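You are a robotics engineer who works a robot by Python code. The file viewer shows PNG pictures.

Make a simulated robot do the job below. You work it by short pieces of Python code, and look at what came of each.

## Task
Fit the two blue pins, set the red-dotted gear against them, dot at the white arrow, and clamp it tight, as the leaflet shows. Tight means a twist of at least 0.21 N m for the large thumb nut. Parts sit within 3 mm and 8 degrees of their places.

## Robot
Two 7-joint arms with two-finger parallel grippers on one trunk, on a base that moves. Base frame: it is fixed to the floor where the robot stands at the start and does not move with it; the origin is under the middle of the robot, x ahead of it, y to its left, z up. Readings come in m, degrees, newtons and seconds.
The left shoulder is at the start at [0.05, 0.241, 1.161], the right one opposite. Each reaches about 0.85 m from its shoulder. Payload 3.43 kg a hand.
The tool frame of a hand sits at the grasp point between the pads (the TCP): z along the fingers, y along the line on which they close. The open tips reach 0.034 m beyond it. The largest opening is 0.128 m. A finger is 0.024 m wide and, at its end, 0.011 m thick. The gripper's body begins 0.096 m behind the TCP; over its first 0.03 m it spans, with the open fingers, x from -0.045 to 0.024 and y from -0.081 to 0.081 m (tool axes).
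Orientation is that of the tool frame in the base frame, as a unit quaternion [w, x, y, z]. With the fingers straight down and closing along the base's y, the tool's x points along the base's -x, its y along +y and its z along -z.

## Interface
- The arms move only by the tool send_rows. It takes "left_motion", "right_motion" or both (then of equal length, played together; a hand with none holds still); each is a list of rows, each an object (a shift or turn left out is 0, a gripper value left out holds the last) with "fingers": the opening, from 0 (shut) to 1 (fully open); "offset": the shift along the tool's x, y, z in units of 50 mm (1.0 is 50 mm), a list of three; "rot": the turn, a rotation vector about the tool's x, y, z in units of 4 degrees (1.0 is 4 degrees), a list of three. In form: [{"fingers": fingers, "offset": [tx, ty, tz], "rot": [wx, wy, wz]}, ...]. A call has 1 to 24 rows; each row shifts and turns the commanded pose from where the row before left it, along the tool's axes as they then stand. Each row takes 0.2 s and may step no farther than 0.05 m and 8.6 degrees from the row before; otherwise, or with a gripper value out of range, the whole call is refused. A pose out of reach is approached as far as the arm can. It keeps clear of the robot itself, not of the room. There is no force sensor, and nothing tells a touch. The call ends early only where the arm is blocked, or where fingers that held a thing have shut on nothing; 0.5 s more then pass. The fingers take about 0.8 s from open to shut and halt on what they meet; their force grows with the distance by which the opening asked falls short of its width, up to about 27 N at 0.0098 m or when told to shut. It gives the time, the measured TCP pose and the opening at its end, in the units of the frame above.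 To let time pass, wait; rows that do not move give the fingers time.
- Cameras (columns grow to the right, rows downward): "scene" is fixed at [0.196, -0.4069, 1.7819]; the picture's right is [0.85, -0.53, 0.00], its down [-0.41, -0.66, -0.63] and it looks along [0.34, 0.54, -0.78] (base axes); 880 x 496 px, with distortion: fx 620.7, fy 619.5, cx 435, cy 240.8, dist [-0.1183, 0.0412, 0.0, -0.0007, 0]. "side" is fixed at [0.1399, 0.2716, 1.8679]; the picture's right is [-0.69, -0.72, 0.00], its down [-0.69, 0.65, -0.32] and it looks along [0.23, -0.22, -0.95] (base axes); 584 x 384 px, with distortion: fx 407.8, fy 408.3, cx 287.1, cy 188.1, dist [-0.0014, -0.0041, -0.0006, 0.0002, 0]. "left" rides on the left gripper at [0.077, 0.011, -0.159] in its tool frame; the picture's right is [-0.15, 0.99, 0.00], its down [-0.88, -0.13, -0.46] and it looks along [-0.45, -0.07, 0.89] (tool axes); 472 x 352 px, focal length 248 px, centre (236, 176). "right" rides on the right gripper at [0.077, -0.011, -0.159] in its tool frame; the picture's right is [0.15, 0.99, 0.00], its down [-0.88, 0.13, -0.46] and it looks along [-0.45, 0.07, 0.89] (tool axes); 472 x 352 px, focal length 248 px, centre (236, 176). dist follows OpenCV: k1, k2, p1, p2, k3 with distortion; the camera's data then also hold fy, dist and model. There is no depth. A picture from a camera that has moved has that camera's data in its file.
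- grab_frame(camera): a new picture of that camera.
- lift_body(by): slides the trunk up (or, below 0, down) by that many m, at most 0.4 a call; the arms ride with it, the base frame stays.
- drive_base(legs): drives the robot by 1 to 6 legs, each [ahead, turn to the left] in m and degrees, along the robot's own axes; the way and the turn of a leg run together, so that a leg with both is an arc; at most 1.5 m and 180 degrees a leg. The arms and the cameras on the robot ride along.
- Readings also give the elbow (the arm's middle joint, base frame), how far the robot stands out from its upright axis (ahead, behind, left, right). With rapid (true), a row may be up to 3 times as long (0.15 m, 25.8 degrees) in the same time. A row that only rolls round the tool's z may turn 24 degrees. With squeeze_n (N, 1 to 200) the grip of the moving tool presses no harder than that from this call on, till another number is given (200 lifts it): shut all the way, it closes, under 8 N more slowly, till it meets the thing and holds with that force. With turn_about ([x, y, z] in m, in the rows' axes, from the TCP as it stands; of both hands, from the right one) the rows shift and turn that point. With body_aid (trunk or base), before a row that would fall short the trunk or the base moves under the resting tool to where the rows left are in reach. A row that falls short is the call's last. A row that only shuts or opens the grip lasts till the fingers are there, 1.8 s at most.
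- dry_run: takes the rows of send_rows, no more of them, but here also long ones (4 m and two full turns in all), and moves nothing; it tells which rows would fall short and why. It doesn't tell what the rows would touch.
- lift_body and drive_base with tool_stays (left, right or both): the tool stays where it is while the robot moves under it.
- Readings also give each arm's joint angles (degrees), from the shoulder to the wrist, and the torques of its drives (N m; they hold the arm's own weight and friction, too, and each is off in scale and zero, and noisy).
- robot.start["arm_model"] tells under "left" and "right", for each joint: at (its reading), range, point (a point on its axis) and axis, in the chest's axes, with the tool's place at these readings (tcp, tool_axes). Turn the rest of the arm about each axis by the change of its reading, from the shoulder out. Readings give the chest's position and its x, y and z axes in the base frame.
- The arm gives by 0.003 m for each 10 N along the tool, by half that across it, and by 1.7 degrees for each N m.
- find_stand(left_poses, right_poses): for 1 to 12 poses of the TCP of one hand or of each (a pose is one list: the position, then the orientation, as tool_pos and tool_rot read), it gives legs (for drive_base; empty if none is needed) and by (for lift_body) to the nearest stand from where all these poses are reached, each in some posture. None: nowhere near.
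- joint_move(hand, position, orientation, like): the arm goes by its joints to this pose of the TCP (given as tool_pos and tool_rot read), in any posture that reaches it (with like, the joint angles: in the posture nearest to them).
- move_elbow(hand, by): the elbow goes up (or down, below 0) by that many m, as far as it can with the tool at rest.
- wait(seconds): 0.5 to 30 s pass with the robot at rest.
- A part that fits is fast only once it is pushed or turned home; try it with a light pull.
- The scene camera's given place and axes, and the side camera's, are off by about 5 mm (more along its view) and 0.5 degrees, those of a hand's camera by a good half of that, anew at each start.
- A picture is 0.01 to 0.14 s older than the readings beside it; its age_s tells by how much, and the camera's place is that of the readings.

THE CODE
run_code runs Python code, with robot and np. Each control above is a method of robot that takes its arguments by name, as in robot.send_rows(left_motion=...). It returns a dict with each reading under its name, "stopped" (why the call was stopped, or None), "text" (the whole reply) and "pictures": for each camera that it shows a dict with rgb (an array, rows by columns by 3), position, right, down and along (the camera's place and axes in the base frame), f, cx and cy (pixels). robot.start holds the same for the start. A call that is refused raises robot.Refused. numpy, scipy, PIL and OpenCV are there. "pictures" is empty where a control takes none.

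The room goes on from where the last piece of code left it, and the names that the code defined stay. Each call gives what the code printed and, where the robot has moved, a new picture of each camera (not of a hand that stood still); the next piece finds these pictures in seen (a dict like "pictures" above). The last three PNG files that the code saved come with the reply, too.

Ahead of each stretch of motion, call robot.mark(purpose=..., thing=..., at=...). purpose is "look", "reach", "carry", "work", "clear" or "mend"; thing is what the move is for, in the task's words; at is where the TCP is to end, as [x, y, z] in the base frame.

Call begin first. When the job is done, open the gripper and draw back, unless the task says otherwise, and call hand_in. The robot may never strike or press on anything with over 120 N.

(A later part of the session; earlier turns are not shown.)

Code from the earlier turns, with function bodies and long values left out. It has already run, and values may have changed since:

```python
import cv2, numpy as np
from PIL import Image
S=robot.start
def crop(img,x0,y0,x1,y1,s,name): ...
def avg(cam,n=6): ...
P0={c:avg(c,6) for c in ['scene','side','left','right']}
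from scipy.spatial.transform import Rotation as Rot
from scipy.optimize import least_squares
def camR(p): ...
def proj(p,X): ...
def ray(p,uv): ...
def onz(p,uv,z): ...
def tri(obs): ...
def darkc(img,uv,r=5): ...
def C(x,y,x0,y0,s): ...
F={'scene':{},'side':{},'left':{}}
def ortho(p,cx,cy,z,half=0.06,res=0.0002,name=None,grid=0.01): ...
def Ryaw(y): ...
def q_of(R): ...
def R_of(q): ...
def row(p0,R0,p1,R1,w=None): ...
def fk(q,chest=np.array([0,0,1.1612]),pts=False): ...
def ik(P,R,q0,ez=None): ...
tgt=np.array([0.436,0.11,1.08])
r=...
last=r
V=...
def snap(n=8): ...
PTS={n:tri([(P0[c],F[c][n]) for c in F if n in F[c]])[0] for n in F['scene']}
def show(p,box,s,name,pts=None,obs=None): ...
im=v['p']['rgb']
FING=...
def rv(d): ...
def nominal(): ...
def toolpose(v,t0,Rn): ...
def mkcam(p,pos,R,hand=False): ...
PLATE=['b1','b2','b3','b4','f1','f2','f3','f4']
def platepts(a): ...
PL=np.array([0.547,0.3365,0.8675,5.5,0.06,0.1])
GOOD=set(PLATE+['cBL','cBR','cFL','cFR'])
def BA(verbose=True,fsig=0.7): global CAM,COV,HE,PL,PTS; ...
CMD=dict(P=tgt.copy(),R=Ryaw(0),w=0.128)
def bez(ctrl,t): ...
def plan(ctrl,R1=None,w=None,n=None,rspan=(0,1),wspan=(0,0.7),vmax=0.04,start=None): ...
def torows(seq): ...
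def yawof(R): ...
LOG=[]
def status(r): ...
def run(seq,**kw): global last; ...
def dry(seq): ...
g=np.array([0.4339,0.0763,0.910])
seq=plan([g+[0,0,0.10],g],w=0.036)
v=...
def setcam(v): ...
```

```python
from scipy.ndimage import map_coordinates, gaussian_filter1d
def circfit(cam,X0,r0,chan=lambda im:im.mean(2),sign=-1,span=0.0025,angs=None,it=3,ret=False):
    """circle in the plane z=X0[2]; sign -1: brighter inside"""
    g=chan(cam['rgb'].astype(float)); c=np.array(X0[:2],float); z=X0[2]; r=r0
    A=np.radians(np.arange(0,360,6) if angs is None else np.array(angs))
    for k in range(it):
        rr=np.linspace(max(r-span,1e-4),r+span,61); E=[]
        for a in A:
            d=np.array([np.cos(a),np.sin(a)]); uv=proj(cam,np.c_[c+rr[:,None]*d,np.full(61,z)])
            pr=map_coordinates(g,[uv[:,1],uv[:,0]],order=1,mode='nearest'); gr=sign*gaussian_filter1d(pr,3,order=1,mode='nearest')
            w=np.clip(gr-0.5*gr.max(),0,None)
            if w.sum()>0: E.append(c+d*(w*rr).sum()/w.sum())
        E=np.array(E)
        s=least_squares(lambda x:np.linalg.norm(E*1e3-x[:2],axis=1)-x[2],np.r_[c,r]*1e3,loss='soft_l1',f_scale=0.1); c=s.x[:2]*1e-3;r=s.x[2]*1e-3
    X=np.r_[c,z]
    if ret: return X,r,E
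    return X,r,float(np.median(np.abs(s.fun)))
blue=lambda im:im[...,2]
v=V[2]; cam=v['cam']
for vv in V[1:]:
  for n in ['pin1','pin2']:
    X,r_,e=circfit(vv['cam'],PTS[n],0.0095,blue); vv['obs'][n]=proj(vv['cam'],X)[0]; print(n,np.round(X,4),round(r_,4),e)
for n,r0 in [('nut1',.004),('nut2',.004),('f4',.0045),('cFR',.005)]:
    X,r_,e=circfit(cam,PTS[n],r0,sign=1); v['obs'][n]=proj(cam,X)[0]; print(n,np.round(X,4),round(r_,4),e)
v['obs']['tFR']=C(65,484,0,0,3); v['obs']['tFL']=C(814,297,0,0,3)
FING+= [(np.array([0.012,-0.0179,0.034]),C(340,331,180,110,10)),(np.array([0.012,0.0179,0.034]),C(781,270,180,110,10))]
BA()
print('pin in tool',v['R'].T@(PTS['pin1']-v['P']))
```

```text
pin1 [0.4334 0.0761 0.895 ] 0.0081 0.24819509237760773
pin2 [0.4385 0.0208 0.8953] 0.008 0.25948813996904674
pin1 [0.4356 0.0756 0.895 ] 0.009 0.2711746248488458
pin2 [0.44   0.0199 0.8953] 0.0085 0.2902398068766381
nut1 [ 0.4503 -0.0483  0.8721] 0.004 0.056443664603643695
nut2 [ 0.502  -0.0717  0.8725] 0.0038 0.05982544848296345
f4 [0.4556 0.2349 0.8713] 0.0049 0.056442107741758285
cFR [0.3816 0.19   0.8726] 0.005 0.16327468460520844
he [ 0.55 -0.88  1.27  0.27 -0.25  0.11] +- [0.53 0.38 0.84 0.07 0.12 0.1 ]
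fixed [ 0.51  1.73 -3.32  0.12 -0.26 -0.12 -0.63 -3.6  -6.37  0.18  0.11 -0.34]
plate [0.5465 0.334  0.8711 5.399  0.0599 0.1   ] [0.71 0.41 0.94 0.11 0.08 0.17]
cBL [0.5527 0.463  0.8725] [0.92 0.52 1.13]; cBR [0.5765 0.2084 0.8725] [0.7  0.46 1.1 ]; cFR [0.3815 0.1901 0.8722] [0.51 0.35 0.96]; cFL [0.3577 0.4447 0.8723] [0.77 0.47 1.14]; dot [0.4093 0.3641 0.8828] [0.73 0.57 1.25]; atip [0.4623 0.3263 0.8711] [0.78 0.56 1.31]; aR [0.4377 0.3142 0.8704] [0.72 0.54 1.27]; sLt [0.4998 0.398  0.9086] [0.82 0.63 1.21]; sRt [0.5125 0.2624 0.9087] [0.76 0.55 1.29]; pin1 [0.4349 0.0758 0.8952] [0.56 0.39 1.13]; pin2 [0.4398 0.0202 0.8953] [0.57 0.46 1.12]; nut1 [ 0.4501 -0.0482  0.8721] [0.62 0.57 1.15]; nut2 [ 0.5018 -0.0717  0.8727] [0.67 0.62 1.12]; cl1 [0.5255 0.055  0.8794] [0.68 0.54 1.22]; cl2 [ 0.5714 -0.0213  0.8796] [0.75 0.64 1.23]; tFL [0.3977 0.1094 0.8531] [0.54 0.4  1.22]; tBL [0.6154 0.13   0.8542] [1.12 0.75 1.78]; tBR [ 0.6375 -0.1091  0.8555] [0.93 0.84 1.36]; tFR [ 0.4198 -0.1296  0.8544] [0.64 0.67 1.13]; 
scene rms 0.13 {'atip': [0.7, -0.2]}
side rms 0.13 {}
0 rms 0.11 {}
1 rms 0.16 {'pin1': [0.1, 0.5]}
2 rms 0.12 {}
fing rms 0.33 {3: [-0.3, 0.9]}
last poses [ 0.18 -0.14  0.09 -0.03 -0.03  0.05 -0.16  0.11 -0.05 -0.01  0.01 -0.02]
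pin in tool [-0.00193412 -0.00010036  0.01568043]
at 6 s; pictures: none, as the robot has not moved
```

```python
def grip(w,**kw): return run([dict(P=CMD['P'],R=CMD['R'],w=w)],**kw)
grip(0.0); va=snap(); setcam(va)
assert 0.012<last['left_gripper_width']<0.022
h=PTS['b2']+[-0.0019,0,0]; h[2]=0.940
s1=plan([CMD['P']+[0,0,0.13],CMD['P']+[0,0,0.10],h+[0,0,0.10],h],vmax=0.045)
print([np.round(s['P'],3).tolist() for s in s1])
def chain(*parts):
    out=[];st=CMD
    for kw in parts:
        s=plan(start=st,**kw); out+=s; st=s[-1]
    return out
def at(P,R=None,w=None): return dict(P=np.array(P,float),R=CMD['R'] if R is None else R,w=CMD['w'] if w is None else w)
def transfer(h,R1=None,lift=(0.004,0.013,0.027),up=0.07,down=0.07,w=None,vmax=0.046,rspan=(0.05,0.92),wspan=(0.1,0.7),mid=None):
    """straight lift, then an arch that ends coming straight down on h"""
    P0_=CMD['P']; seq=[at(P0_+[0,0,d]) for d in lift]; a=seq[-1]['P']
    ctrl=[a,a+[0,0,up]]+([] if mid is None else [np.array(mid)])+[np.array(h)+[0,0,down],np.array(h)]
    ts=np.linspace(0,1,400); pp=np.array([bez(ctrl,t) for t in ts]); L=np.r_[0,np.cumsum(np.linalg.norm(np.diff(pp,axis=0),axis=1))]
    R0_=CMD['R']; R1=R0_ if R1 is None else R1; dv=Rot.from_matrix(R0_.T@R1).as_rotvec()
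    N=3
    while True:
        i=np.arange(N); vel=np.minimum(np.minimum(0.45+0.25*i,1),0.12+0.26*(N-1-i)); s=np.r_[0,np.cumsum(vel)]/vel.sum()
        ar=np.clip((s-rspan[0])/(rspan[1]-rspan[0]),0,1)
        if np.diff(s).max()*L[-1]<=vmax and np.diff(ar).max()*np.degrees(np.linalg.norm(dv))<=8.4: break
        N+=1
    b=np.clip((s-wspan[0])/(wspan[1]-wspan[0]),0,1)
    for k in range(1,N+1):
        seq.append(at([np.interp(s[k]*L[-1],L,pp[:,j]) for j in range(3)],R0_@Rot.from_rotvec(dv*ar[k]).as_matrix(),None if w is None else CMD['w']+(w-CMD['w'])*b[k]))
    return seq
seq=transfer(h,up=0.085,down=0.08)
print([np.round(s['P'],3).tolist() for s in seq])
if dry(seq):
    robot.mark(purpose='carry',thing='first blue pin',at=[float(h[0]),float(h[1]),0.913]); run(seq)
    v=snap(); setcam(v); show(v['cam'],(0,0,472,260),3,'a.png',PTS)
    Image.fromarray(np.hstack([show(x['cam'],(205,120,275,200),10,None,PTS) for x in (va,v)])).save('b.png')
    v['scene']=avg('scene',4); crop(v['scene']['rgb'],330,150,430,240,10,'c.png')
```

```text
t 7.2 stopped None pos [0.4326, 0.0762, 0.912] err mm [-1.3 -0.1  2. ] rot err [ 0.   -0.11  0.  ] yaw -0.0 w 0.0171
   j [90.1, 26.3, -92.6, 101.5, 89.6, -87.5, 75.2] tau [8.04, -0.29, 8.01, -0.28, -0.05, -0.05, -0.04] chest [-0.0002, 0.0006, 1.162]
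[[0.434, 0.076, 0.92], [0.434, 0.077, 0.938], [0.435, 0.079, 0.964], [0.44, 0.092, 0.993], [0.451, 0.123, 1.009], [0.465, 0.16, 1.014], [0.48, 0.199, 1.014], [0.494, 0.238, 1.011], [0.508, 0.275, 1.005], [0.521, 0.308, 0.996], [0.531, 0.336, 0.983], [0.538, 0.355, 0.966], [0.541, 0.363, 0.949], [0.542, 0.364, 0.94]]
[[0.434, 0.076, 0.914], [0.434, 0.076, 0.923], [0.434, 0.076, 0.937], [0.436, 0.081, 0.956], [0.444, 0.103, 0.976], [0.457, 0.139, 0.99], [0.473, 0.179, 0.998], [0.488, 0.22, 1.0], [0.503, 0.261, 0.998], [0.518, 0.302, 0.991], [0.531, 0.336, 0.977], [0.539, 0.357, 0.96], [0.542, 0.363, 0.945], [0.542, 0.364, 0.94]]
14 rows: every row is in reach
t 10.4 stopped None pos [0.5396, 0.3638, 0.9393] err mm [-2.2 -0.  -0.7] rot err [ 0.   -0.11  0.  ] yaw -0.0 w 0.0171
   j [92.4, 51.4, -91.2, 76.1, 91.2, -91.0, 24.7] tau [8.43, -1.16, 8.32, -0.86, -0.05, 0.04, -0.06] chest [-0.0002, 0.0007, 1.1622]
at 10 s; pictures: scene, left, side, a.png, b.png, c.png
```

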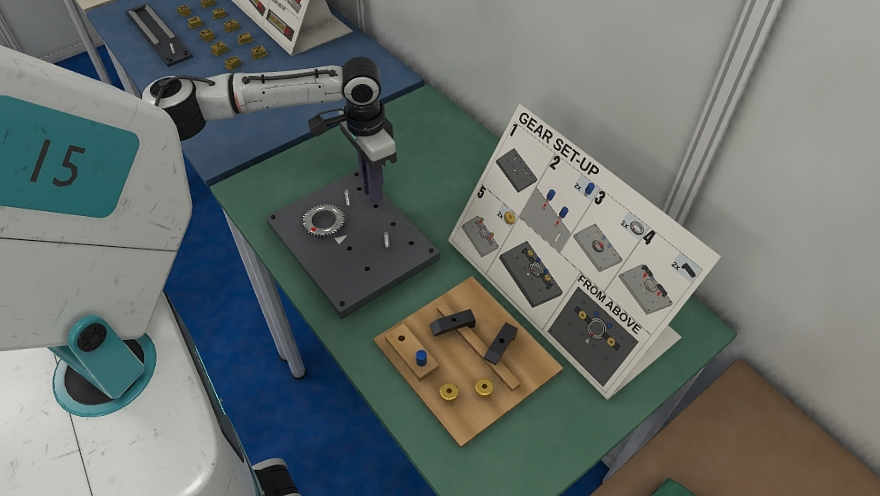

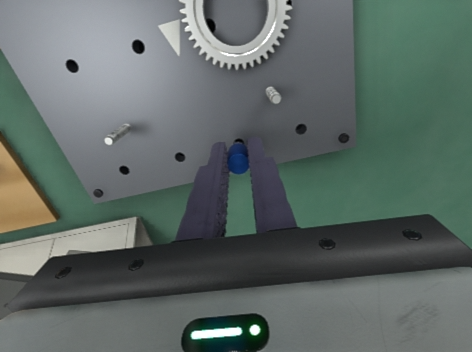

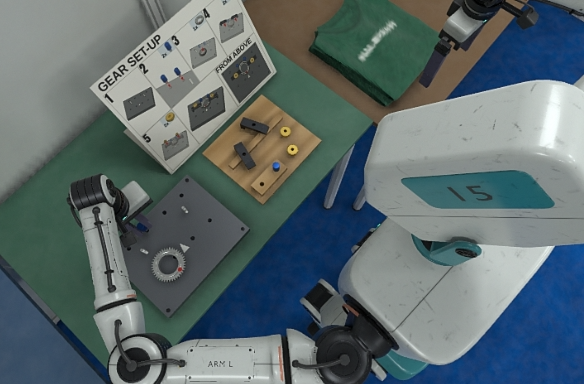

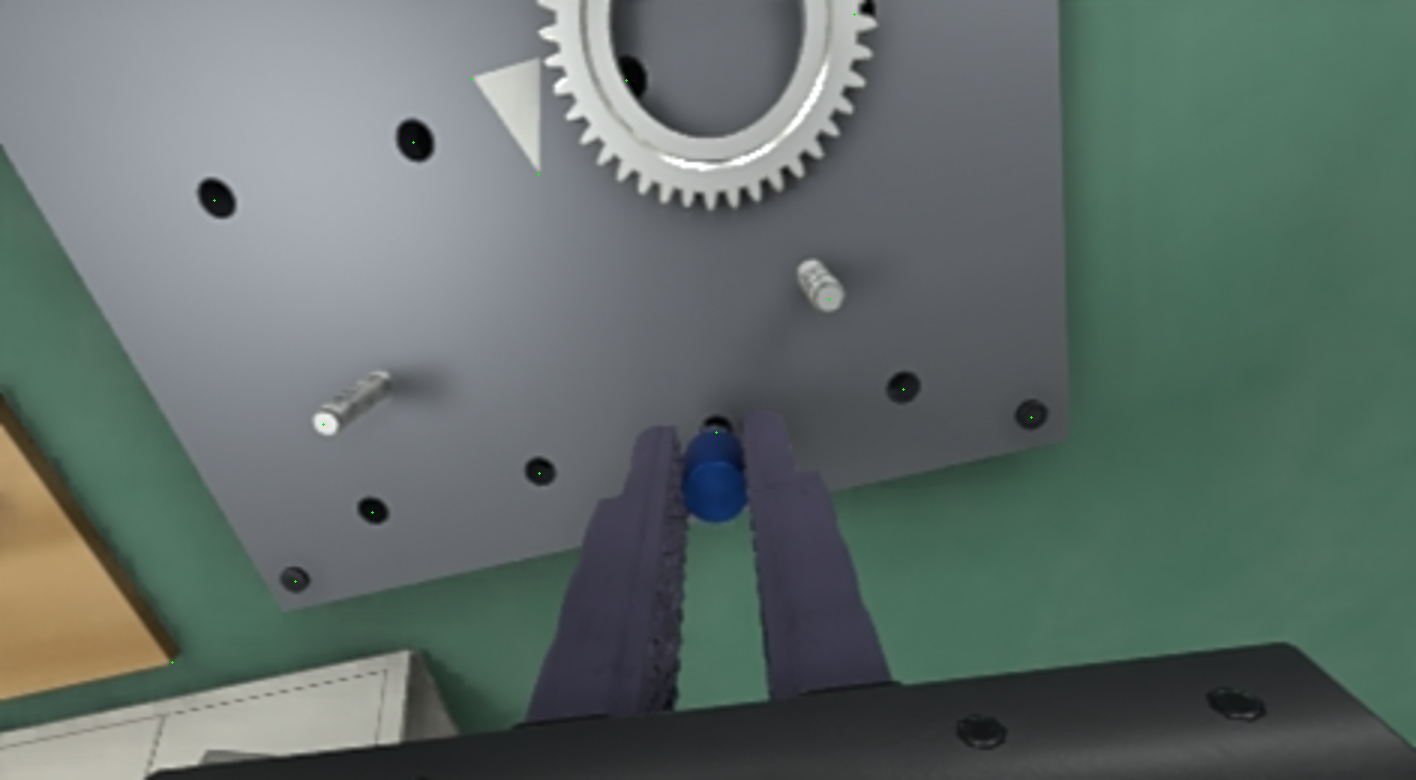

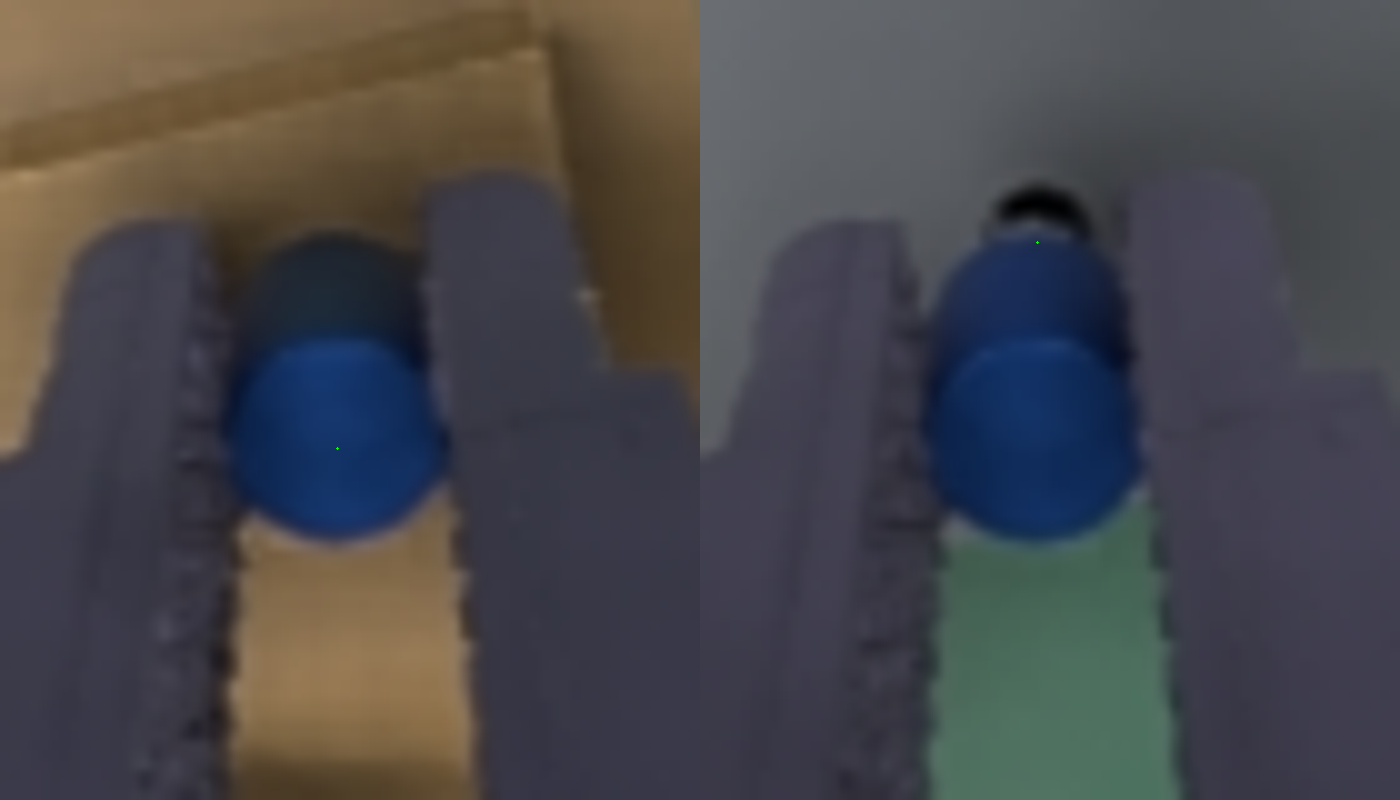

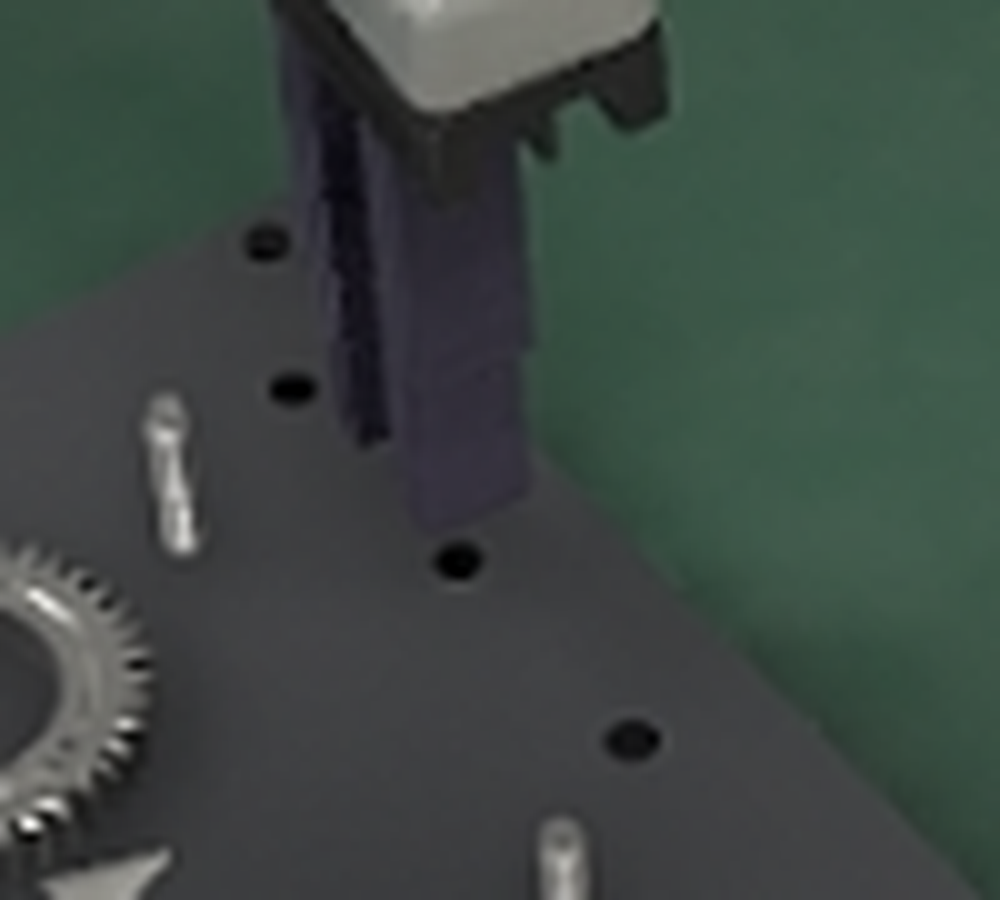

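```python
t0,Rn=nominal()
for vv in V:
    Pj,Rj=fk(vv['j']); Rc=camR(vv['p'])@Rn.T
    e=lambda R:np.round(np.degrees(Rot.from_matrix(R@Ryaw(0).T).as_rotvec()),2)
    print(vv['tcp'],np.round(vv['p']['position']-Rj@t0,4),np.round(vv['p']['position']-Rc@t0,4),np.round(Pj,4),e(R_of(vv['q'])),e(Rc),e(Rj))
print(t0)
def addobs(v,names):
    for n in names:
        r0,sg,ch=(0.005,1,lambda im:im.mean(2))
        if n.startswith('nut'): r0=.004
        if n.startswith('cl'): r0=.0045
        if n.startswith('pin'): r0,sg,ch=.009,-1,blue
        if n.startswith('s'): r0,sg=.0035,-1
        X,r_,e=circfit(v['cam'],PTS[n],r0,ch,sg); v['obs'][n]=proj(v['cam'],X)[0]; print(n,np.round((X-PTS[n])[:2]*1e3,2),'r',round(r_*1e3,2),'e',round(e,2),end='; ')
    print()
v=V[-1]; addobs(v,['b1','b3','b4','f3','f4','cBL','cBR'])
Image.fromarray(np.hstack([show(v['cam'],(95,115,140,155),16,None,PTS),show(v['cam'],(255,75,295,115),16,None,PTS)])).save('a.png')
v['side']=avg('side',4); crop(v['side']['rgb'],115,200,175,260,14,'b.png')
```

```text
[0.4463 0.3886 1.1449] [0.4459 0.3887 1.1445] [0.4466 0.3888 1.1448] [0.4462 0.389  1.1446] [-0.11  0.    0.  ] [-0.01 -0.13  0.09] [-0.06  0.1   0.06]
[0.4359 0.1099 1.0794] [0.4362 0.1102 1.0789] [0.4364 0.1101 1.079 ] [0.4363 0.1101 1.0797] [ 0.    0.11 -0.23] [-0.1   0.13 -0.21] [-0.12  0.22 -0.11]
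[0.4331 0.0756 0.9106] [0.4333 0.0767 0.9117] [0.4334 0.0766 0.9118] [0.4329 0.0761 0.911 ] [ 0.   -0.11  0.  ] [ 0.04 -0.09 -0.05] [ 0.04 -0.05 -0.  ]
[0.4326 0.0762 0.912 ] [0.4322 0.0752 0.9115] [0.4325 0.0751 0.9117] [0.4326 0.076  0.9115] [ 0.   -0.11  0.  ] [ 0.   -0.08 -0.03] [0.02 0.03 0.  ]
[0.5396 0.3638 0.9393] [0.5386 0.3639 0.9389] [0.5386 0.3635 0.939 ] [0.5399 0.3641 0.9394] [ 0.   -0.11  0.  ] [-0.05 -0.07 -0.03] [ 0.08 -0.05  0.01]
[ 0.07732155  0.01095513 -0.15924691]
b1 [-0.49  0.13] r 5.06 e 0.07; b3 [-0.63  0.38] r 4.93 e 0.06; b4 [-0.63  0.42] r 4.91 e 0.07; f3 [-0.36  0.57] r 5.01 e 0.03; f4 [-0.38  0.81] r 5.01 e 0.04; cBL [-1.11 -0.12] r 5.0 e 0.18; cBR [-0.78  0.33] r 5.24 e 0.29;
at 10 s; pictures: a.png, b.png
```

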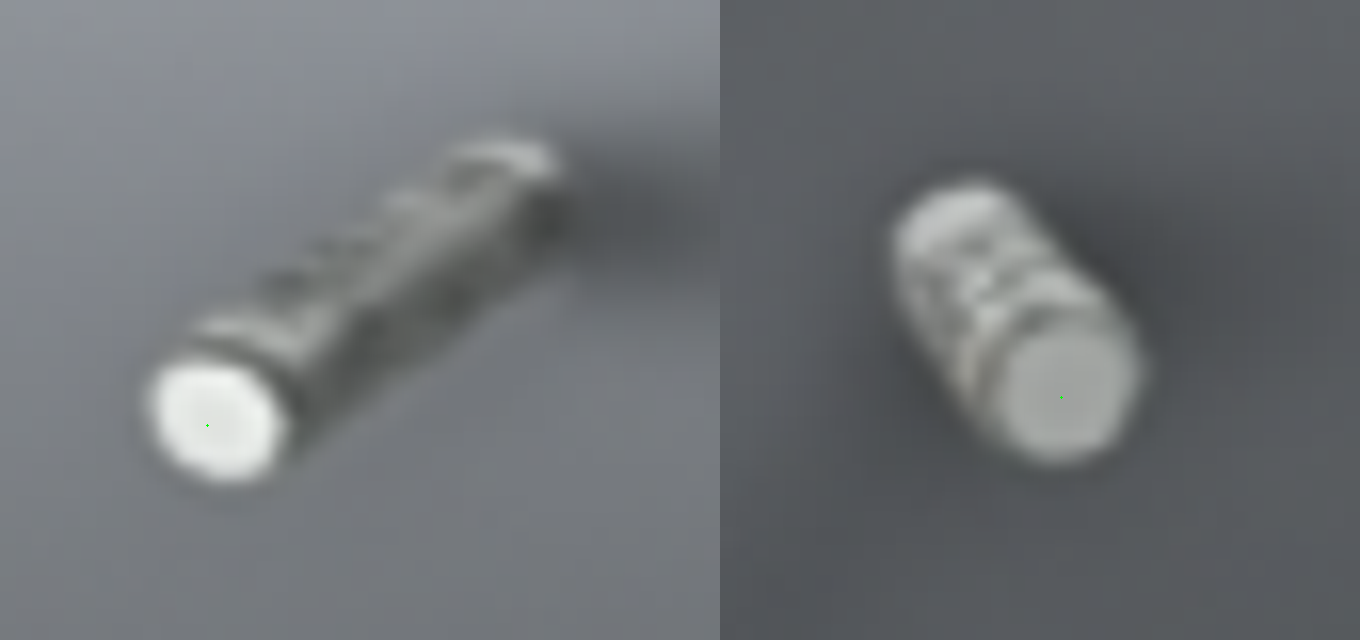

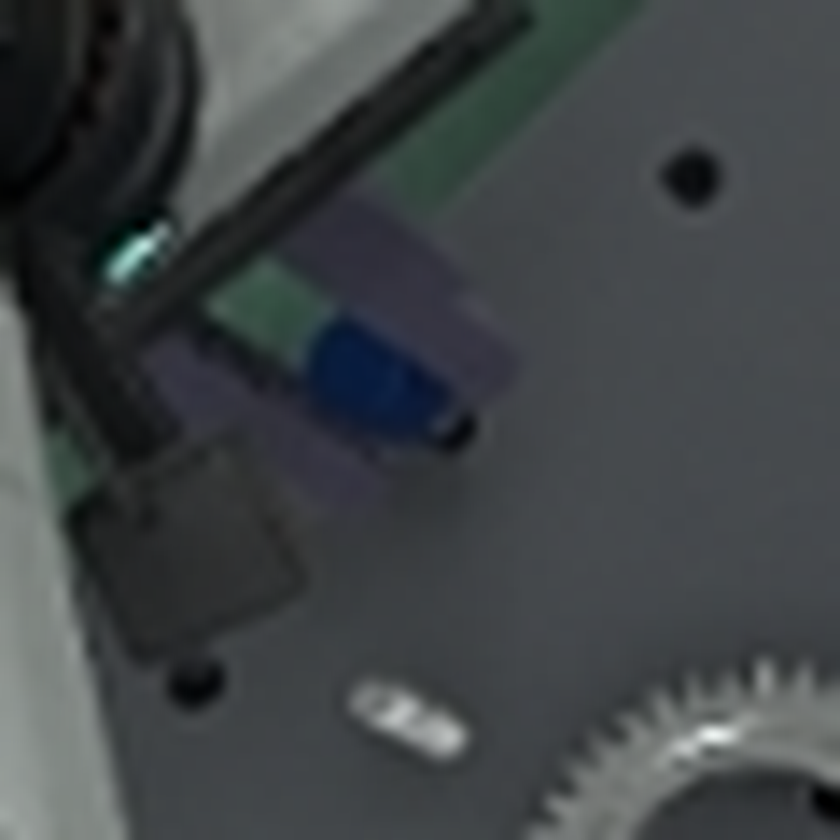

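```python
def toolpose(v,t0,Rn):
    Pj,Rj=fk(v['j'],chest=np.array([0,0,v.get('cz',1.162)-0.0008]))
    R=Rot.from_matrix([R_of(v['q']),camR(v['p'])@Rn.T,Rj]).mean([1,1,0.7]).as_matrix()
    P=(v['tcp']+0.7*(v['p']['position']-R@t0)+1.3*Pj)/3
    return P,R
v=V[-1]; v['obs']['sRt']=C(218,418,95,115,16); v['obs']['sLt']=C(1066-720,394,255,75,16)
va=V[3]; addobs(va,['nut1','nut2','f4','cFR','pin2'])
GOOD=set(PLATE)
BA()
for vv in V[2:4]: print('pin in tool',np.round(vv['R'].T@(PTS['pin1']-vv['P'])*1e3,2))
pt=va['R'].T@(PTS['pin1']-va['P'])
for vv in (va,v):
    X0=vv['P']+vv['R']@pt
    X,r_,e=circfit(vv['cam'],X0,0.009,lambda im:im[...,1],1,angs=np.arange(-50,51,5)); print('top far arc',np.round((X-X0)*1e3,2),r_,e, 'far edge',(X[0]+r_-X0[0])*1e3)
top=v['P']+v['R']@pt; tip=v['P']+v['R']@(pt+[0,0,0.041])
print(v['P'],'top',top,'tip',tip,'hole',PTS['b2'],'diff',np.round((PTS['b2']-tip)*1e3,2))
sc_=dict(CAM['scene'],rgb=v['scene']['rgb']); sd_=dict(CAM['side'],rgb=v['side']['rgb'])
X0=np.r_[PTS['pin1'][:2],0.868]
print('block hole',tri([(c,darkc(c['rgb'],proj(c,X0)[0],k)) for c,k in ((sc_,5),(sd_,3))]))
def ring(X,r,n=24): a=np.linspace(0,2*np.pi,n,endpoint=False); return list(np.array(X)+r*np.c_[np.cos(a),np.sin(a),0*a])
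show(v['cam'],(215,130,260,180),20,'a.png',ring(top,.009)+ring(top-[0,0,.026],.009)+ring(tip,.004)+ring(PTS['b2'],.005))
```

```text
nut1 [-0.4   0.07] r 3.97 e 0.06; nut2 [-0.3   0.18] r 3.84 e 0.07; f4 [-0.49  0.39] r 5.02 e 0.05; cFR [-0.65  0.29] r 5.04 e 0.14; pin2 [-0.41  0.2 ] r 8.51 e 0.14; 
he [-0.17 -0.43  0.91  0.27 -0.14  0.07] +- [0.45 0.33 0.83 0.06 0.08 0.06]
fixed [ 1.22  1.99 -2.6   0.1  -0.2  -0.11  0.36 -2.31 -5.9   0.13  0.18 -0.35]
plate [0.5462 0.3344 0.8709 5.3966 0.0599 0.0999] [0.47 0.31 0.87 0.07 0.06 0.12]
cBL [0.5521 0.4633 0.872 ] [0.81 0.68 1.67]; cBR [0.5761 0.2086 0.8724] [0.58 0.44 1.02]; cFR [0.3811 0.1904 0.8721] [0.44 0.4  1.03]; cFL [0.3574 0.4451 0.8723] [0.61 0.63 1.59]; dot [0.409  0.3644 0.8828] [0.54 0.54 1.2 ]; atip [0.462  0.3266 0.871 ] [0.62 0.53 1.27]; aR [0.4375 0.3146 0.8703] [0.56 0.5  1.23]; sLt [0.4998 0.3984 0.9084] [0.52 0.41 1.08]; sRt [0.5125 0.2628 0.9083] [0.51 0.44 1.05]; pin1 [0.4347 0.0761 0.8951] [0.53 0.37 1.09]; pin2 [0.4397 0.0204 0.8952] [0.53 0.42 1.07]; nut1 [ 0.45   -0.048   0.8721] [0.58 0.54 1.11]; nut2 [ 0.5017 -0.0715  0.8725] [0.63 0.56 1.06]; cl1 [0.5253 0.0553 0.8791] [0.64 0.49 1.18]; cl2 [ 0.5713 -0.021   0.8793] [0.72 0.56 1.18]; tFL [0.3974 0.1096 0.853 ] [0.49 0.37 1.17]; tBL [0.6152 0.1303 0.8538] [1.06 0.67 1.76]; tBR [ 0.6375 -0.1088  0.855 ] [0.89 0.73 1.29]; tFR [ 0.4196 -0.1294  0.8544] [0.59 0.65 1.11]; 
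scene rms 0.14 {'atip': [0.7, -0.2]}
side rms 0.14 {}
0 rms 0.11 {}
1 rms 0.16 {}
2 rms 0.12 {}
3 rms 0.04 {}
4 rms 0.08 {}
fing rms 0.34 {3: [-0.2, 0.9]}
last poses [ 0.17 -0.08 -0.01 -0.01 -0.01 -0.02 -0.07 -0.01  0.13 -0.01  0.02  0.02]
pin in tool [-2.04 -0.09 15.85]
pin in tool [-1.97  0.26 16.6 ]
top far arc [-0.08 -0.29  0.  ] 0.008568016618381077 0.04376059065888427 far edge 8.488033193039035
top far arc [ 0.01 -0.29  0.  ] 0.008524417926403386 0.07055001931479765 far edge 8.536930823722644
[0.53945122 0.36388851 0.93940144] top [0.5414417  0.36414273 0.92280512] tip [0.54148473 0.36413697 0.88180514] hole [0.54338032 0.36419431 0.87088008] diff [  1.9    0.06 -10.93]
block hole (array([0.4348444 , 0.07609114, 0.87041093]), [array([ 0.1, -0. ]), array([0., 0.])])
at 10 s; pictures: a.png
```

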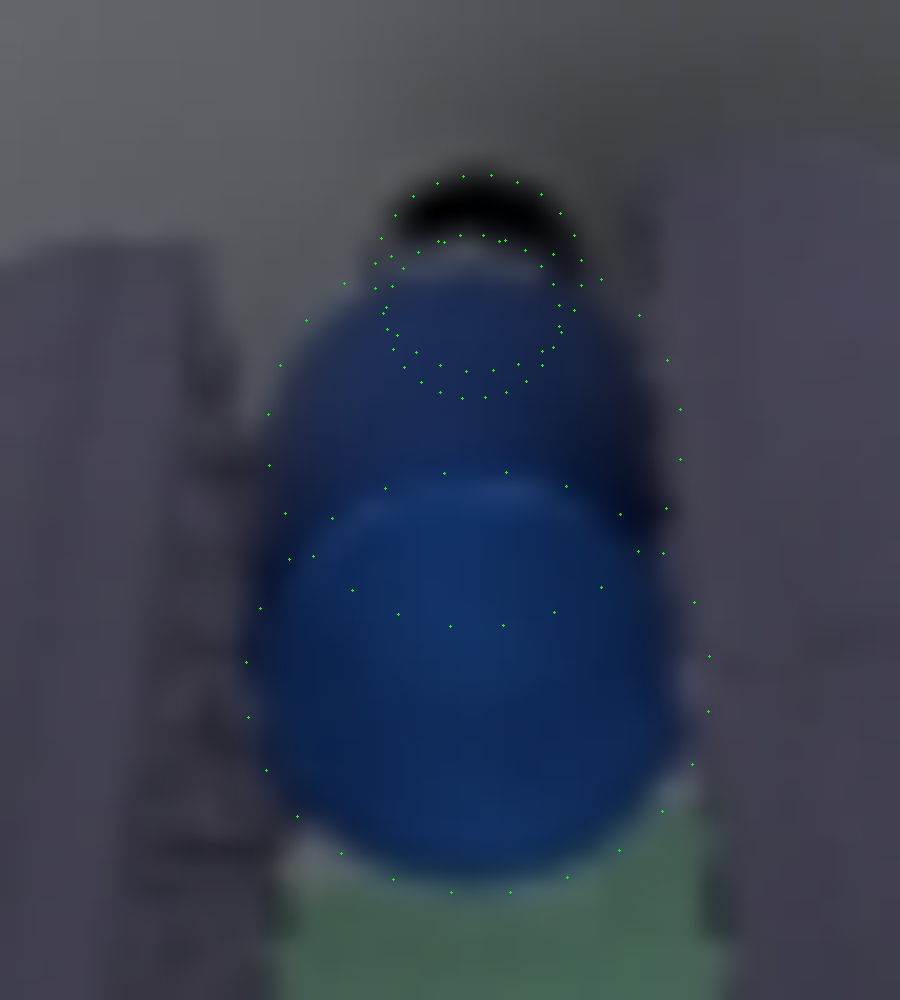

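```python
def rel(d,fr=(0.3,0.75,1.0),R1=None,w=None):
    P=CMD['P'].copy(); return [at(P+np.array(d)*f,R1,w) for f in fr]
def locate(v,names,verbose=False):
    """tool pose from known plate points, with the readings as a prior"""
    setcam(v); P,R=v['P'],v['R']; ns=[];uv=[]
    for n in names:
        r0,sg,ch=(0.005,1,lambda im:im.mean(2))
        if n.startswith('nut'): r0=.004
        if n.startswith('cl'): r0=.0045
        u=proj(v['cam'],PTS[n])[0]
        if not(8<u[0]<464 and 8<u[1]<250-u[0]*0.1): continue
        try: X,r_,e=circfit(v['cam'],PTS[n],r0,ch,sg)
        except Exception: continue
        if abs(r_-r0)<0.0005 and e<0.2 and np.linalg.norm(X-PTS[n])<0.003: ns.append(n); uv.append(proj(v['cam'],X)[0]); v['obs'][n]=uv[-1]
    if not ns: print('no points'); return
    def f(x):
        RR=rv(x[3:])@R; c=mkcam(v['p'],P+x[:3]*1e-3+RR@HE[0],RR@HE[1],True)
        return np.r_[((proj(c,np.array([PTS[n] for n in ns]))-np.array(uv))/np.array([0.12 if n in GOOD else 0.3 for n in ns])[:,None]).ravel(),x/[.3,.3,.3,.07,.07,.07]]
    s=least_squares(f,np.zeros(6)); v['P']=P+s.x[:3]*1e-3; v['R']=rv(s.x[3:])@R; v['cam']=mkcam(v['p'],v['P']+v['R']@HE[0],v['R']@HE[1],True)
    print('located by',ns,'shift',np.round(s.x,2),'rms',round(float(np.sqrt(np.mean(s.fun[:-6]**2))),2),'P',np.round(v['P'],4))
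ALLP=PLATE+['cBL','cBR','cFL','cFR']
pt=pt+[0,-0.00025,0]
P=CMD['P'].copy()
run([at(P+[0.0012,0.0002,-0.003]),at(P+[0.0019,0.0003,-0.0065]),at(P+[0.0019,0.0003,-0.0085])])
v=snap(); locate(v,ALLP)
tip=v['P']+v['R']@(pt+[0,0,0.041]); print('diff',np.round((PTS['b2']-tip)*1e3,2))
show(v['cam'],(215,130,260,180),20,'a.png',ring(tip,.004)+ring(PTS['b2'],.005))
```

```text
t 11.4 stopped None pos [0.5417, 0.3649, 0.9311] err mm [-2.   0.8 -0.4] rot err [ 0.11 -0.11  0.  ] yaw -0.0 w 0.0171
   j [91.3, 51.0, -91.3, 75.3, 90.8, -90.0, 24.3] tau [8.58, -1.03, 8.2, -0.96, -0.01, 0.04, -0.06] chest [-0.0002, 0.0006, 1.1622]
located by ['b1', 'b2', 'b3', 'b4', 'f3', 'f4'] shift [-0.14 -0.6   0.06 -0.03  0.02  0.02] rms 0.48 P [0.5419 0.364  0.9303]
diff [-0.5   0.15 -1.78]
at 11 s; pictures: scene, left, side, a.png
```

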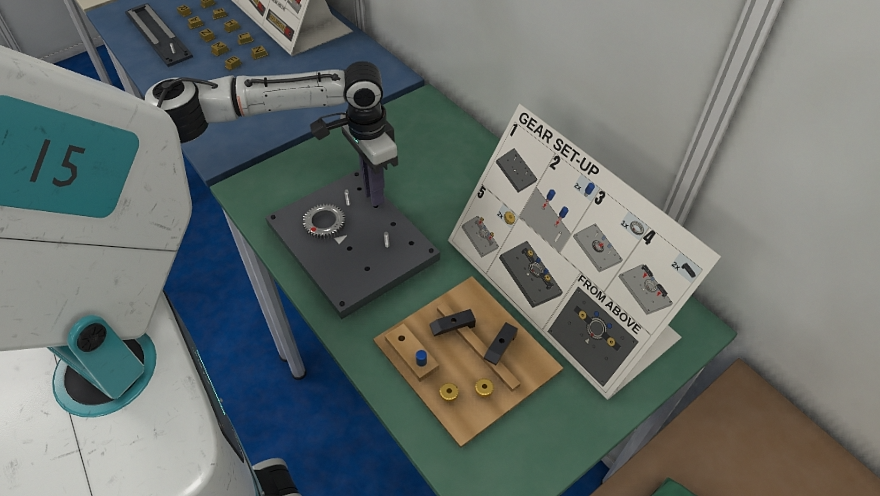

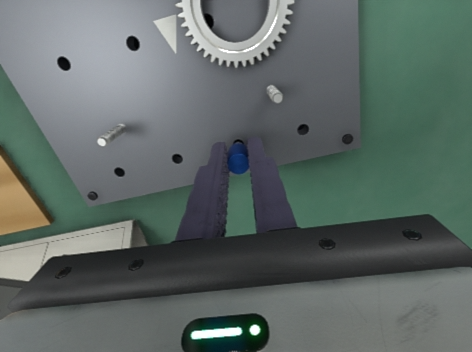

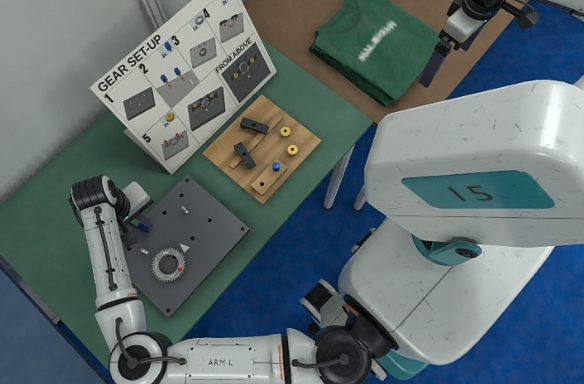

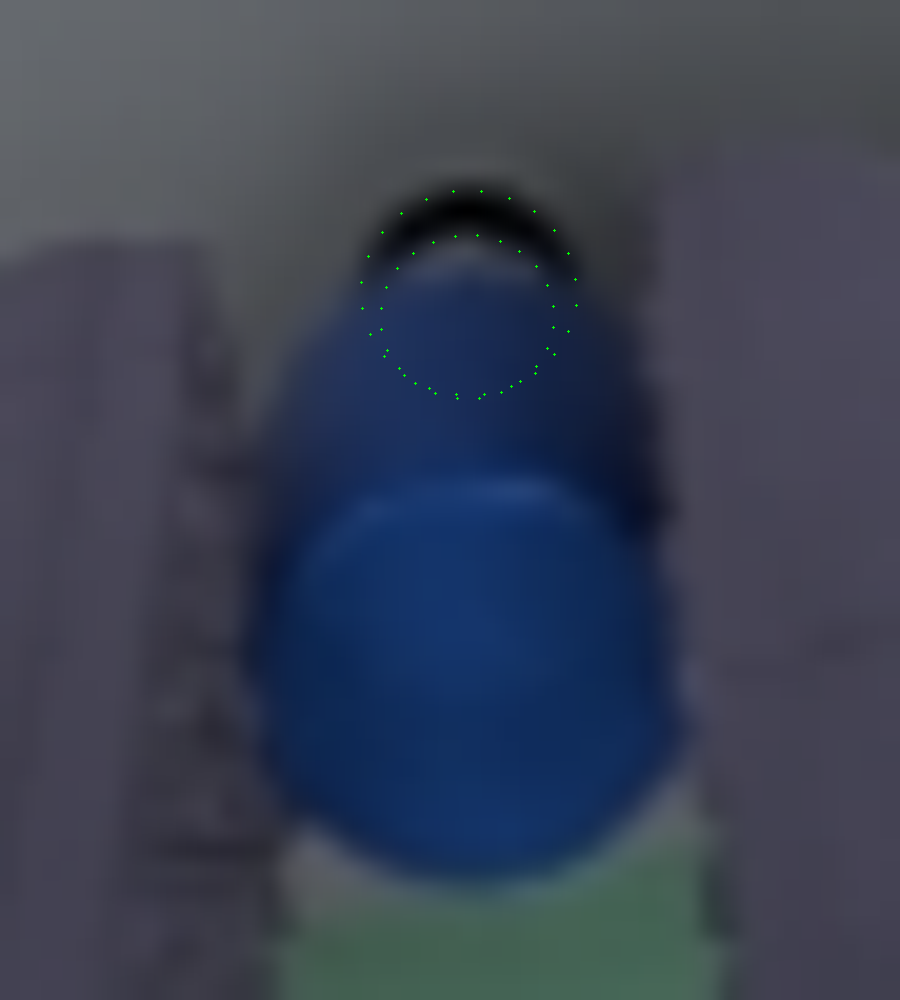

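```python
def est(r=None):
    r=r or last
    Pj,Rj=fk(r['left_joint angles'],chest=np.array([0,0,r['chest position'][2]-0.0008]))
    return (np.array(r['left_tool_pos'])+1.3*Pj)/2.3
robot.mark(purpose='work',thing='first blue pin',at=[0.5414,0.3641,0.912])
P=CMD['P'].copy()
run([at(P+[-0.0004,0.0001,-0.002]),at(P+[-0.0005,0.0001,-0.005]),at(P+[-0.0005,0.0001,-0.008])])
print(est())
if est()[2]<0.9303-0.0062:
    P=CMD['P'].copy()
    run([at(P+[0,0,-d]) for d in (0.004,0.008,0.011,0.014,0.016)])
    print(est())
v=snap(); locate(v,['b1','b3','b4','f3','f4'])
top=v['P']+v['R']@pt; print('top',top)
show(v['cam'],(205,120,275,190),14,'a.png',ring(top,.0085)+ring(PTS['b2'],.009))
```

```text
t 12.3 stopped None pos [0.5433, 0.3637, 0.9258] err mm [ 0.1 -0.5  2.3] rot err [ 0.11 -0.11  0.  ] yaw -0.0 w 0.0171
   j [90.7, 50.8, -91.3, 75.1, 90.5, -89.3, 24.3] tau [7.28, -0.14, 6.8, -0.23, -0.11, 0.24, -0.02] chest [0.0, 0.0004, 1.1623]
[0.54345167 0.3638132  0.92518742]
located by ['b1', 'b3', 'b4', 'f3', 'f4'] shift [-0.27 -0.43  0.32 -0.05  0.04  0.02] rms 0.22 P [0.5429 0.3634 0.9254]
top [0.54491753 0.36340925 0.90879547]
at 12 s; pictures: scene, left, side, a.png
```

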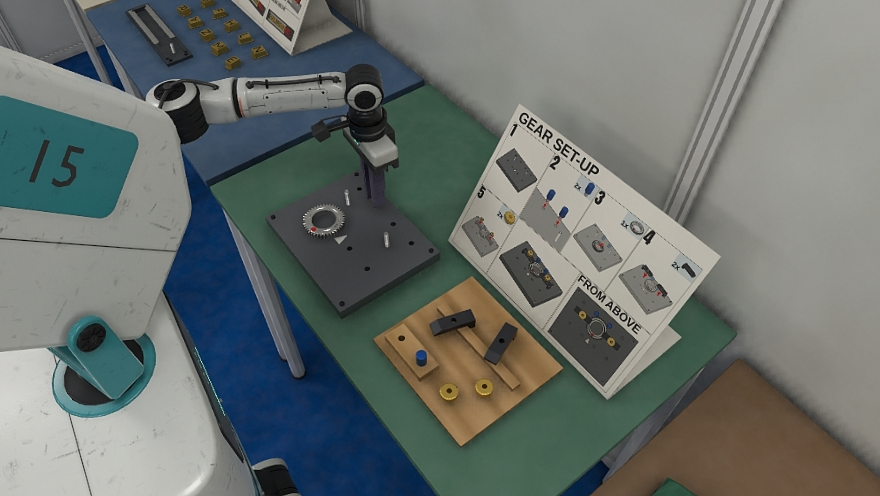

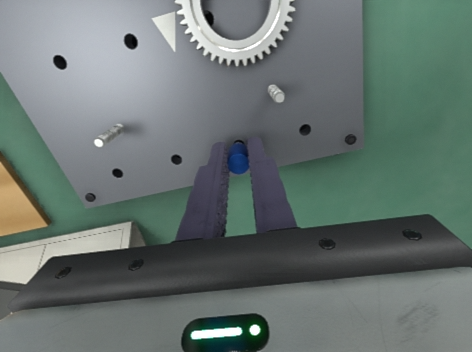

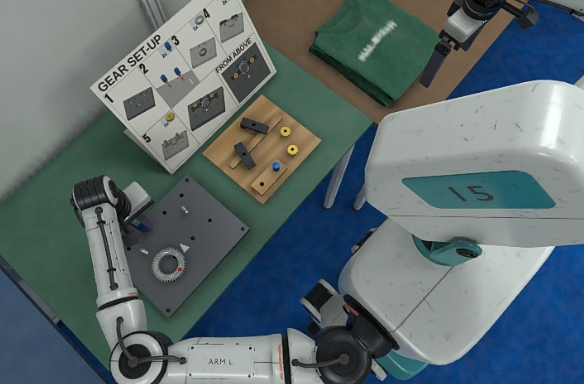

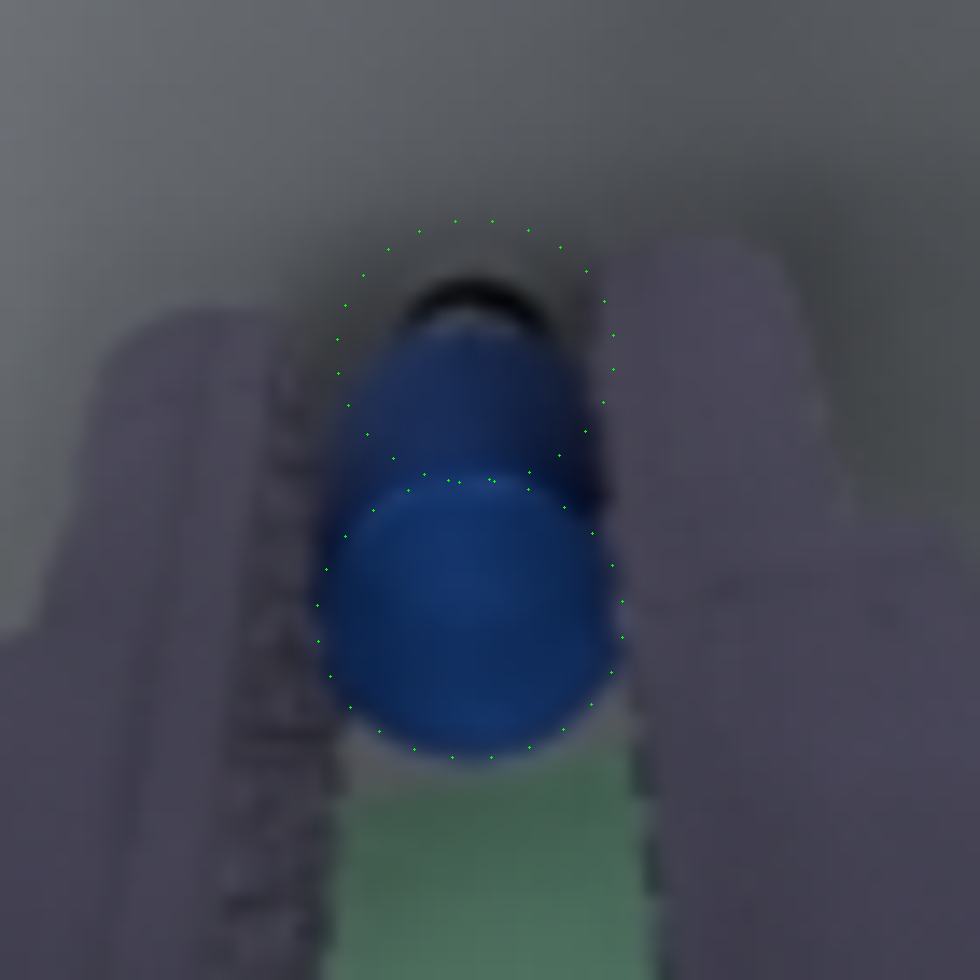

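```python
P=CMD['P'].copy()
run([at(P+[-0.0005,0.0003,0.0018]),at(P+[-0.0016,0.0007,0.0018])])
v=snap(); locate(v,['b1','b3','b4','f3','f4'])
tip=v['P']+v['R']@(pt+[0,0,0.038]); print('diff',np.round((PTS['b2']-tip)*1e3,2), 'cmd',CMD['P'])
show(v['cam'],(215,130,260,180),20,'a.png',ring(tip,.004)+ring(PTS['b2'],.005))
```

```text
t 12.9 stopped None pos [0.5415, 0.3632, 0.9244] err mm [-0.1 -1.7 -0.9] rot err [0.   0.11 0.  ] yaw -0.0 w 0.0171
   j [90.7, 51.0, -91.2, 75.3, 90.5, -89.5, 24.3] tau [8.76, -0.16, 8.21, -0.44, -0.04, 0.07, -0.03] chest [0.0007, 0.0001, 1.1614]
located by ['b1', 'b3', 'b4', 'f3', 'f4'] shift [ 0.39 -0.28  0.59 -0.05 -0.01 -0.01] rms 0.31 P [0.5423 0.3639 0.9252]
diff [-0.94  0.31  0.25] cmd [0.54156954 0.36491624 0.9253    ]
at 13 s; pictures: scene, side, a.png
```

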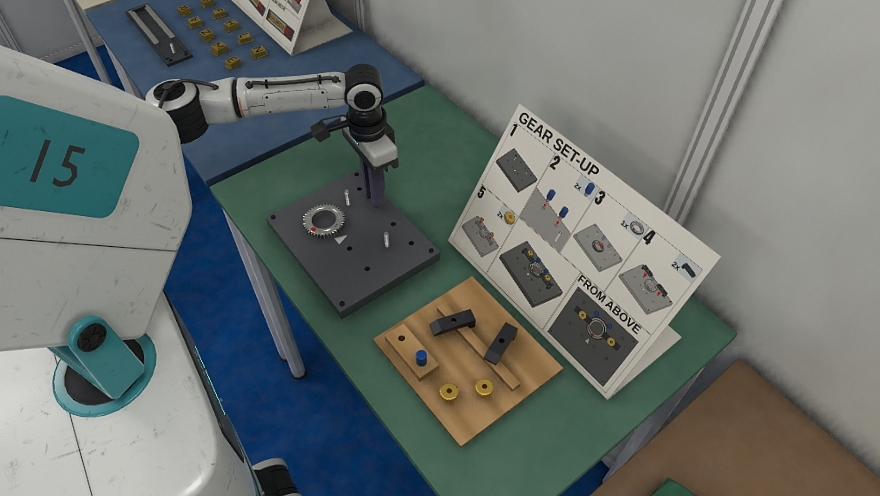

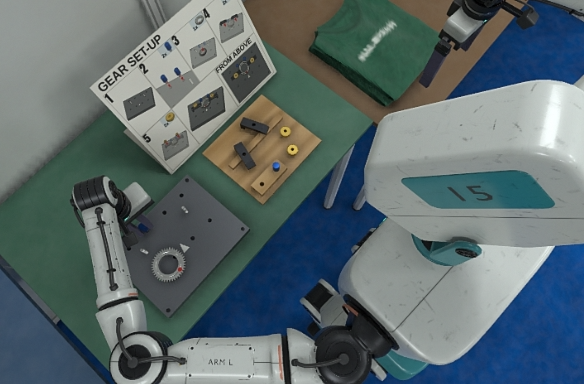

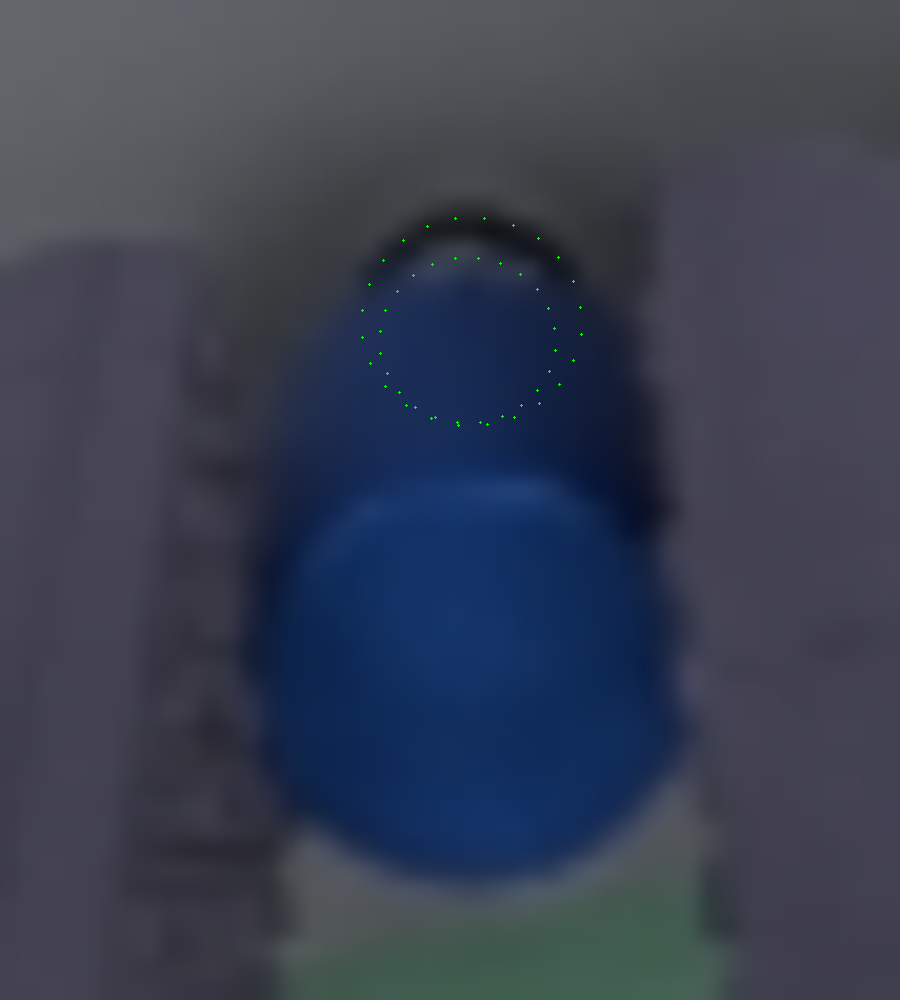

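```python
P=CMD['P'].copy()
run([at(P+[-0.0008,0.0001,0.0]),at(P+[-0.0008,0.0,-0.001]),at(P+[-0.0006,-0.0002,-0.003]),at(P+[-0.0004,-0.0004,-0.005])])
v=snap(); locate(v,['b1','b3','b4','f3','f4'])
tip=v['P']+v['R']@(pt+[0,0,0.038]); print('diff',np.round((PTS['b2']-tip)*1e3,2), 'cmd',CMD['P'])
show(v['cam'],(215,130,260,180),20,'a.png',ring(tip,.004)+ring(PTS['b2'],.005))
```

```text
t 14.0 stopped None pos [0.5407, 0.3653, 0.9201] err mm [-0.5  0.8 -0.2] rot err [0.   0.11 0.  ] yaw -0.0 w 0.0171
   j [90.1, 51.2, -91.2, 75.5, 90.3, -88.9, 24.3] tau [8.62, 0.03, 7.91, -0.44, -0.17, 0.03, 0.03] chest [0.0008, 0.0001, 1.1614]
located by ['b1', 'b3', 'b4', 'f3', 'f4'] shift [ 0.25 -0.45 -0.36 -0.01 -0.01  0.05] rms 0.28 P [0.5412 0.3648 0.9197]
diff [ 0.28 -0.59  5.74] cmd [0.54116954 0.36451624 0.9203    ]
at 14 s; pictures: scene, left, side, a.png
```

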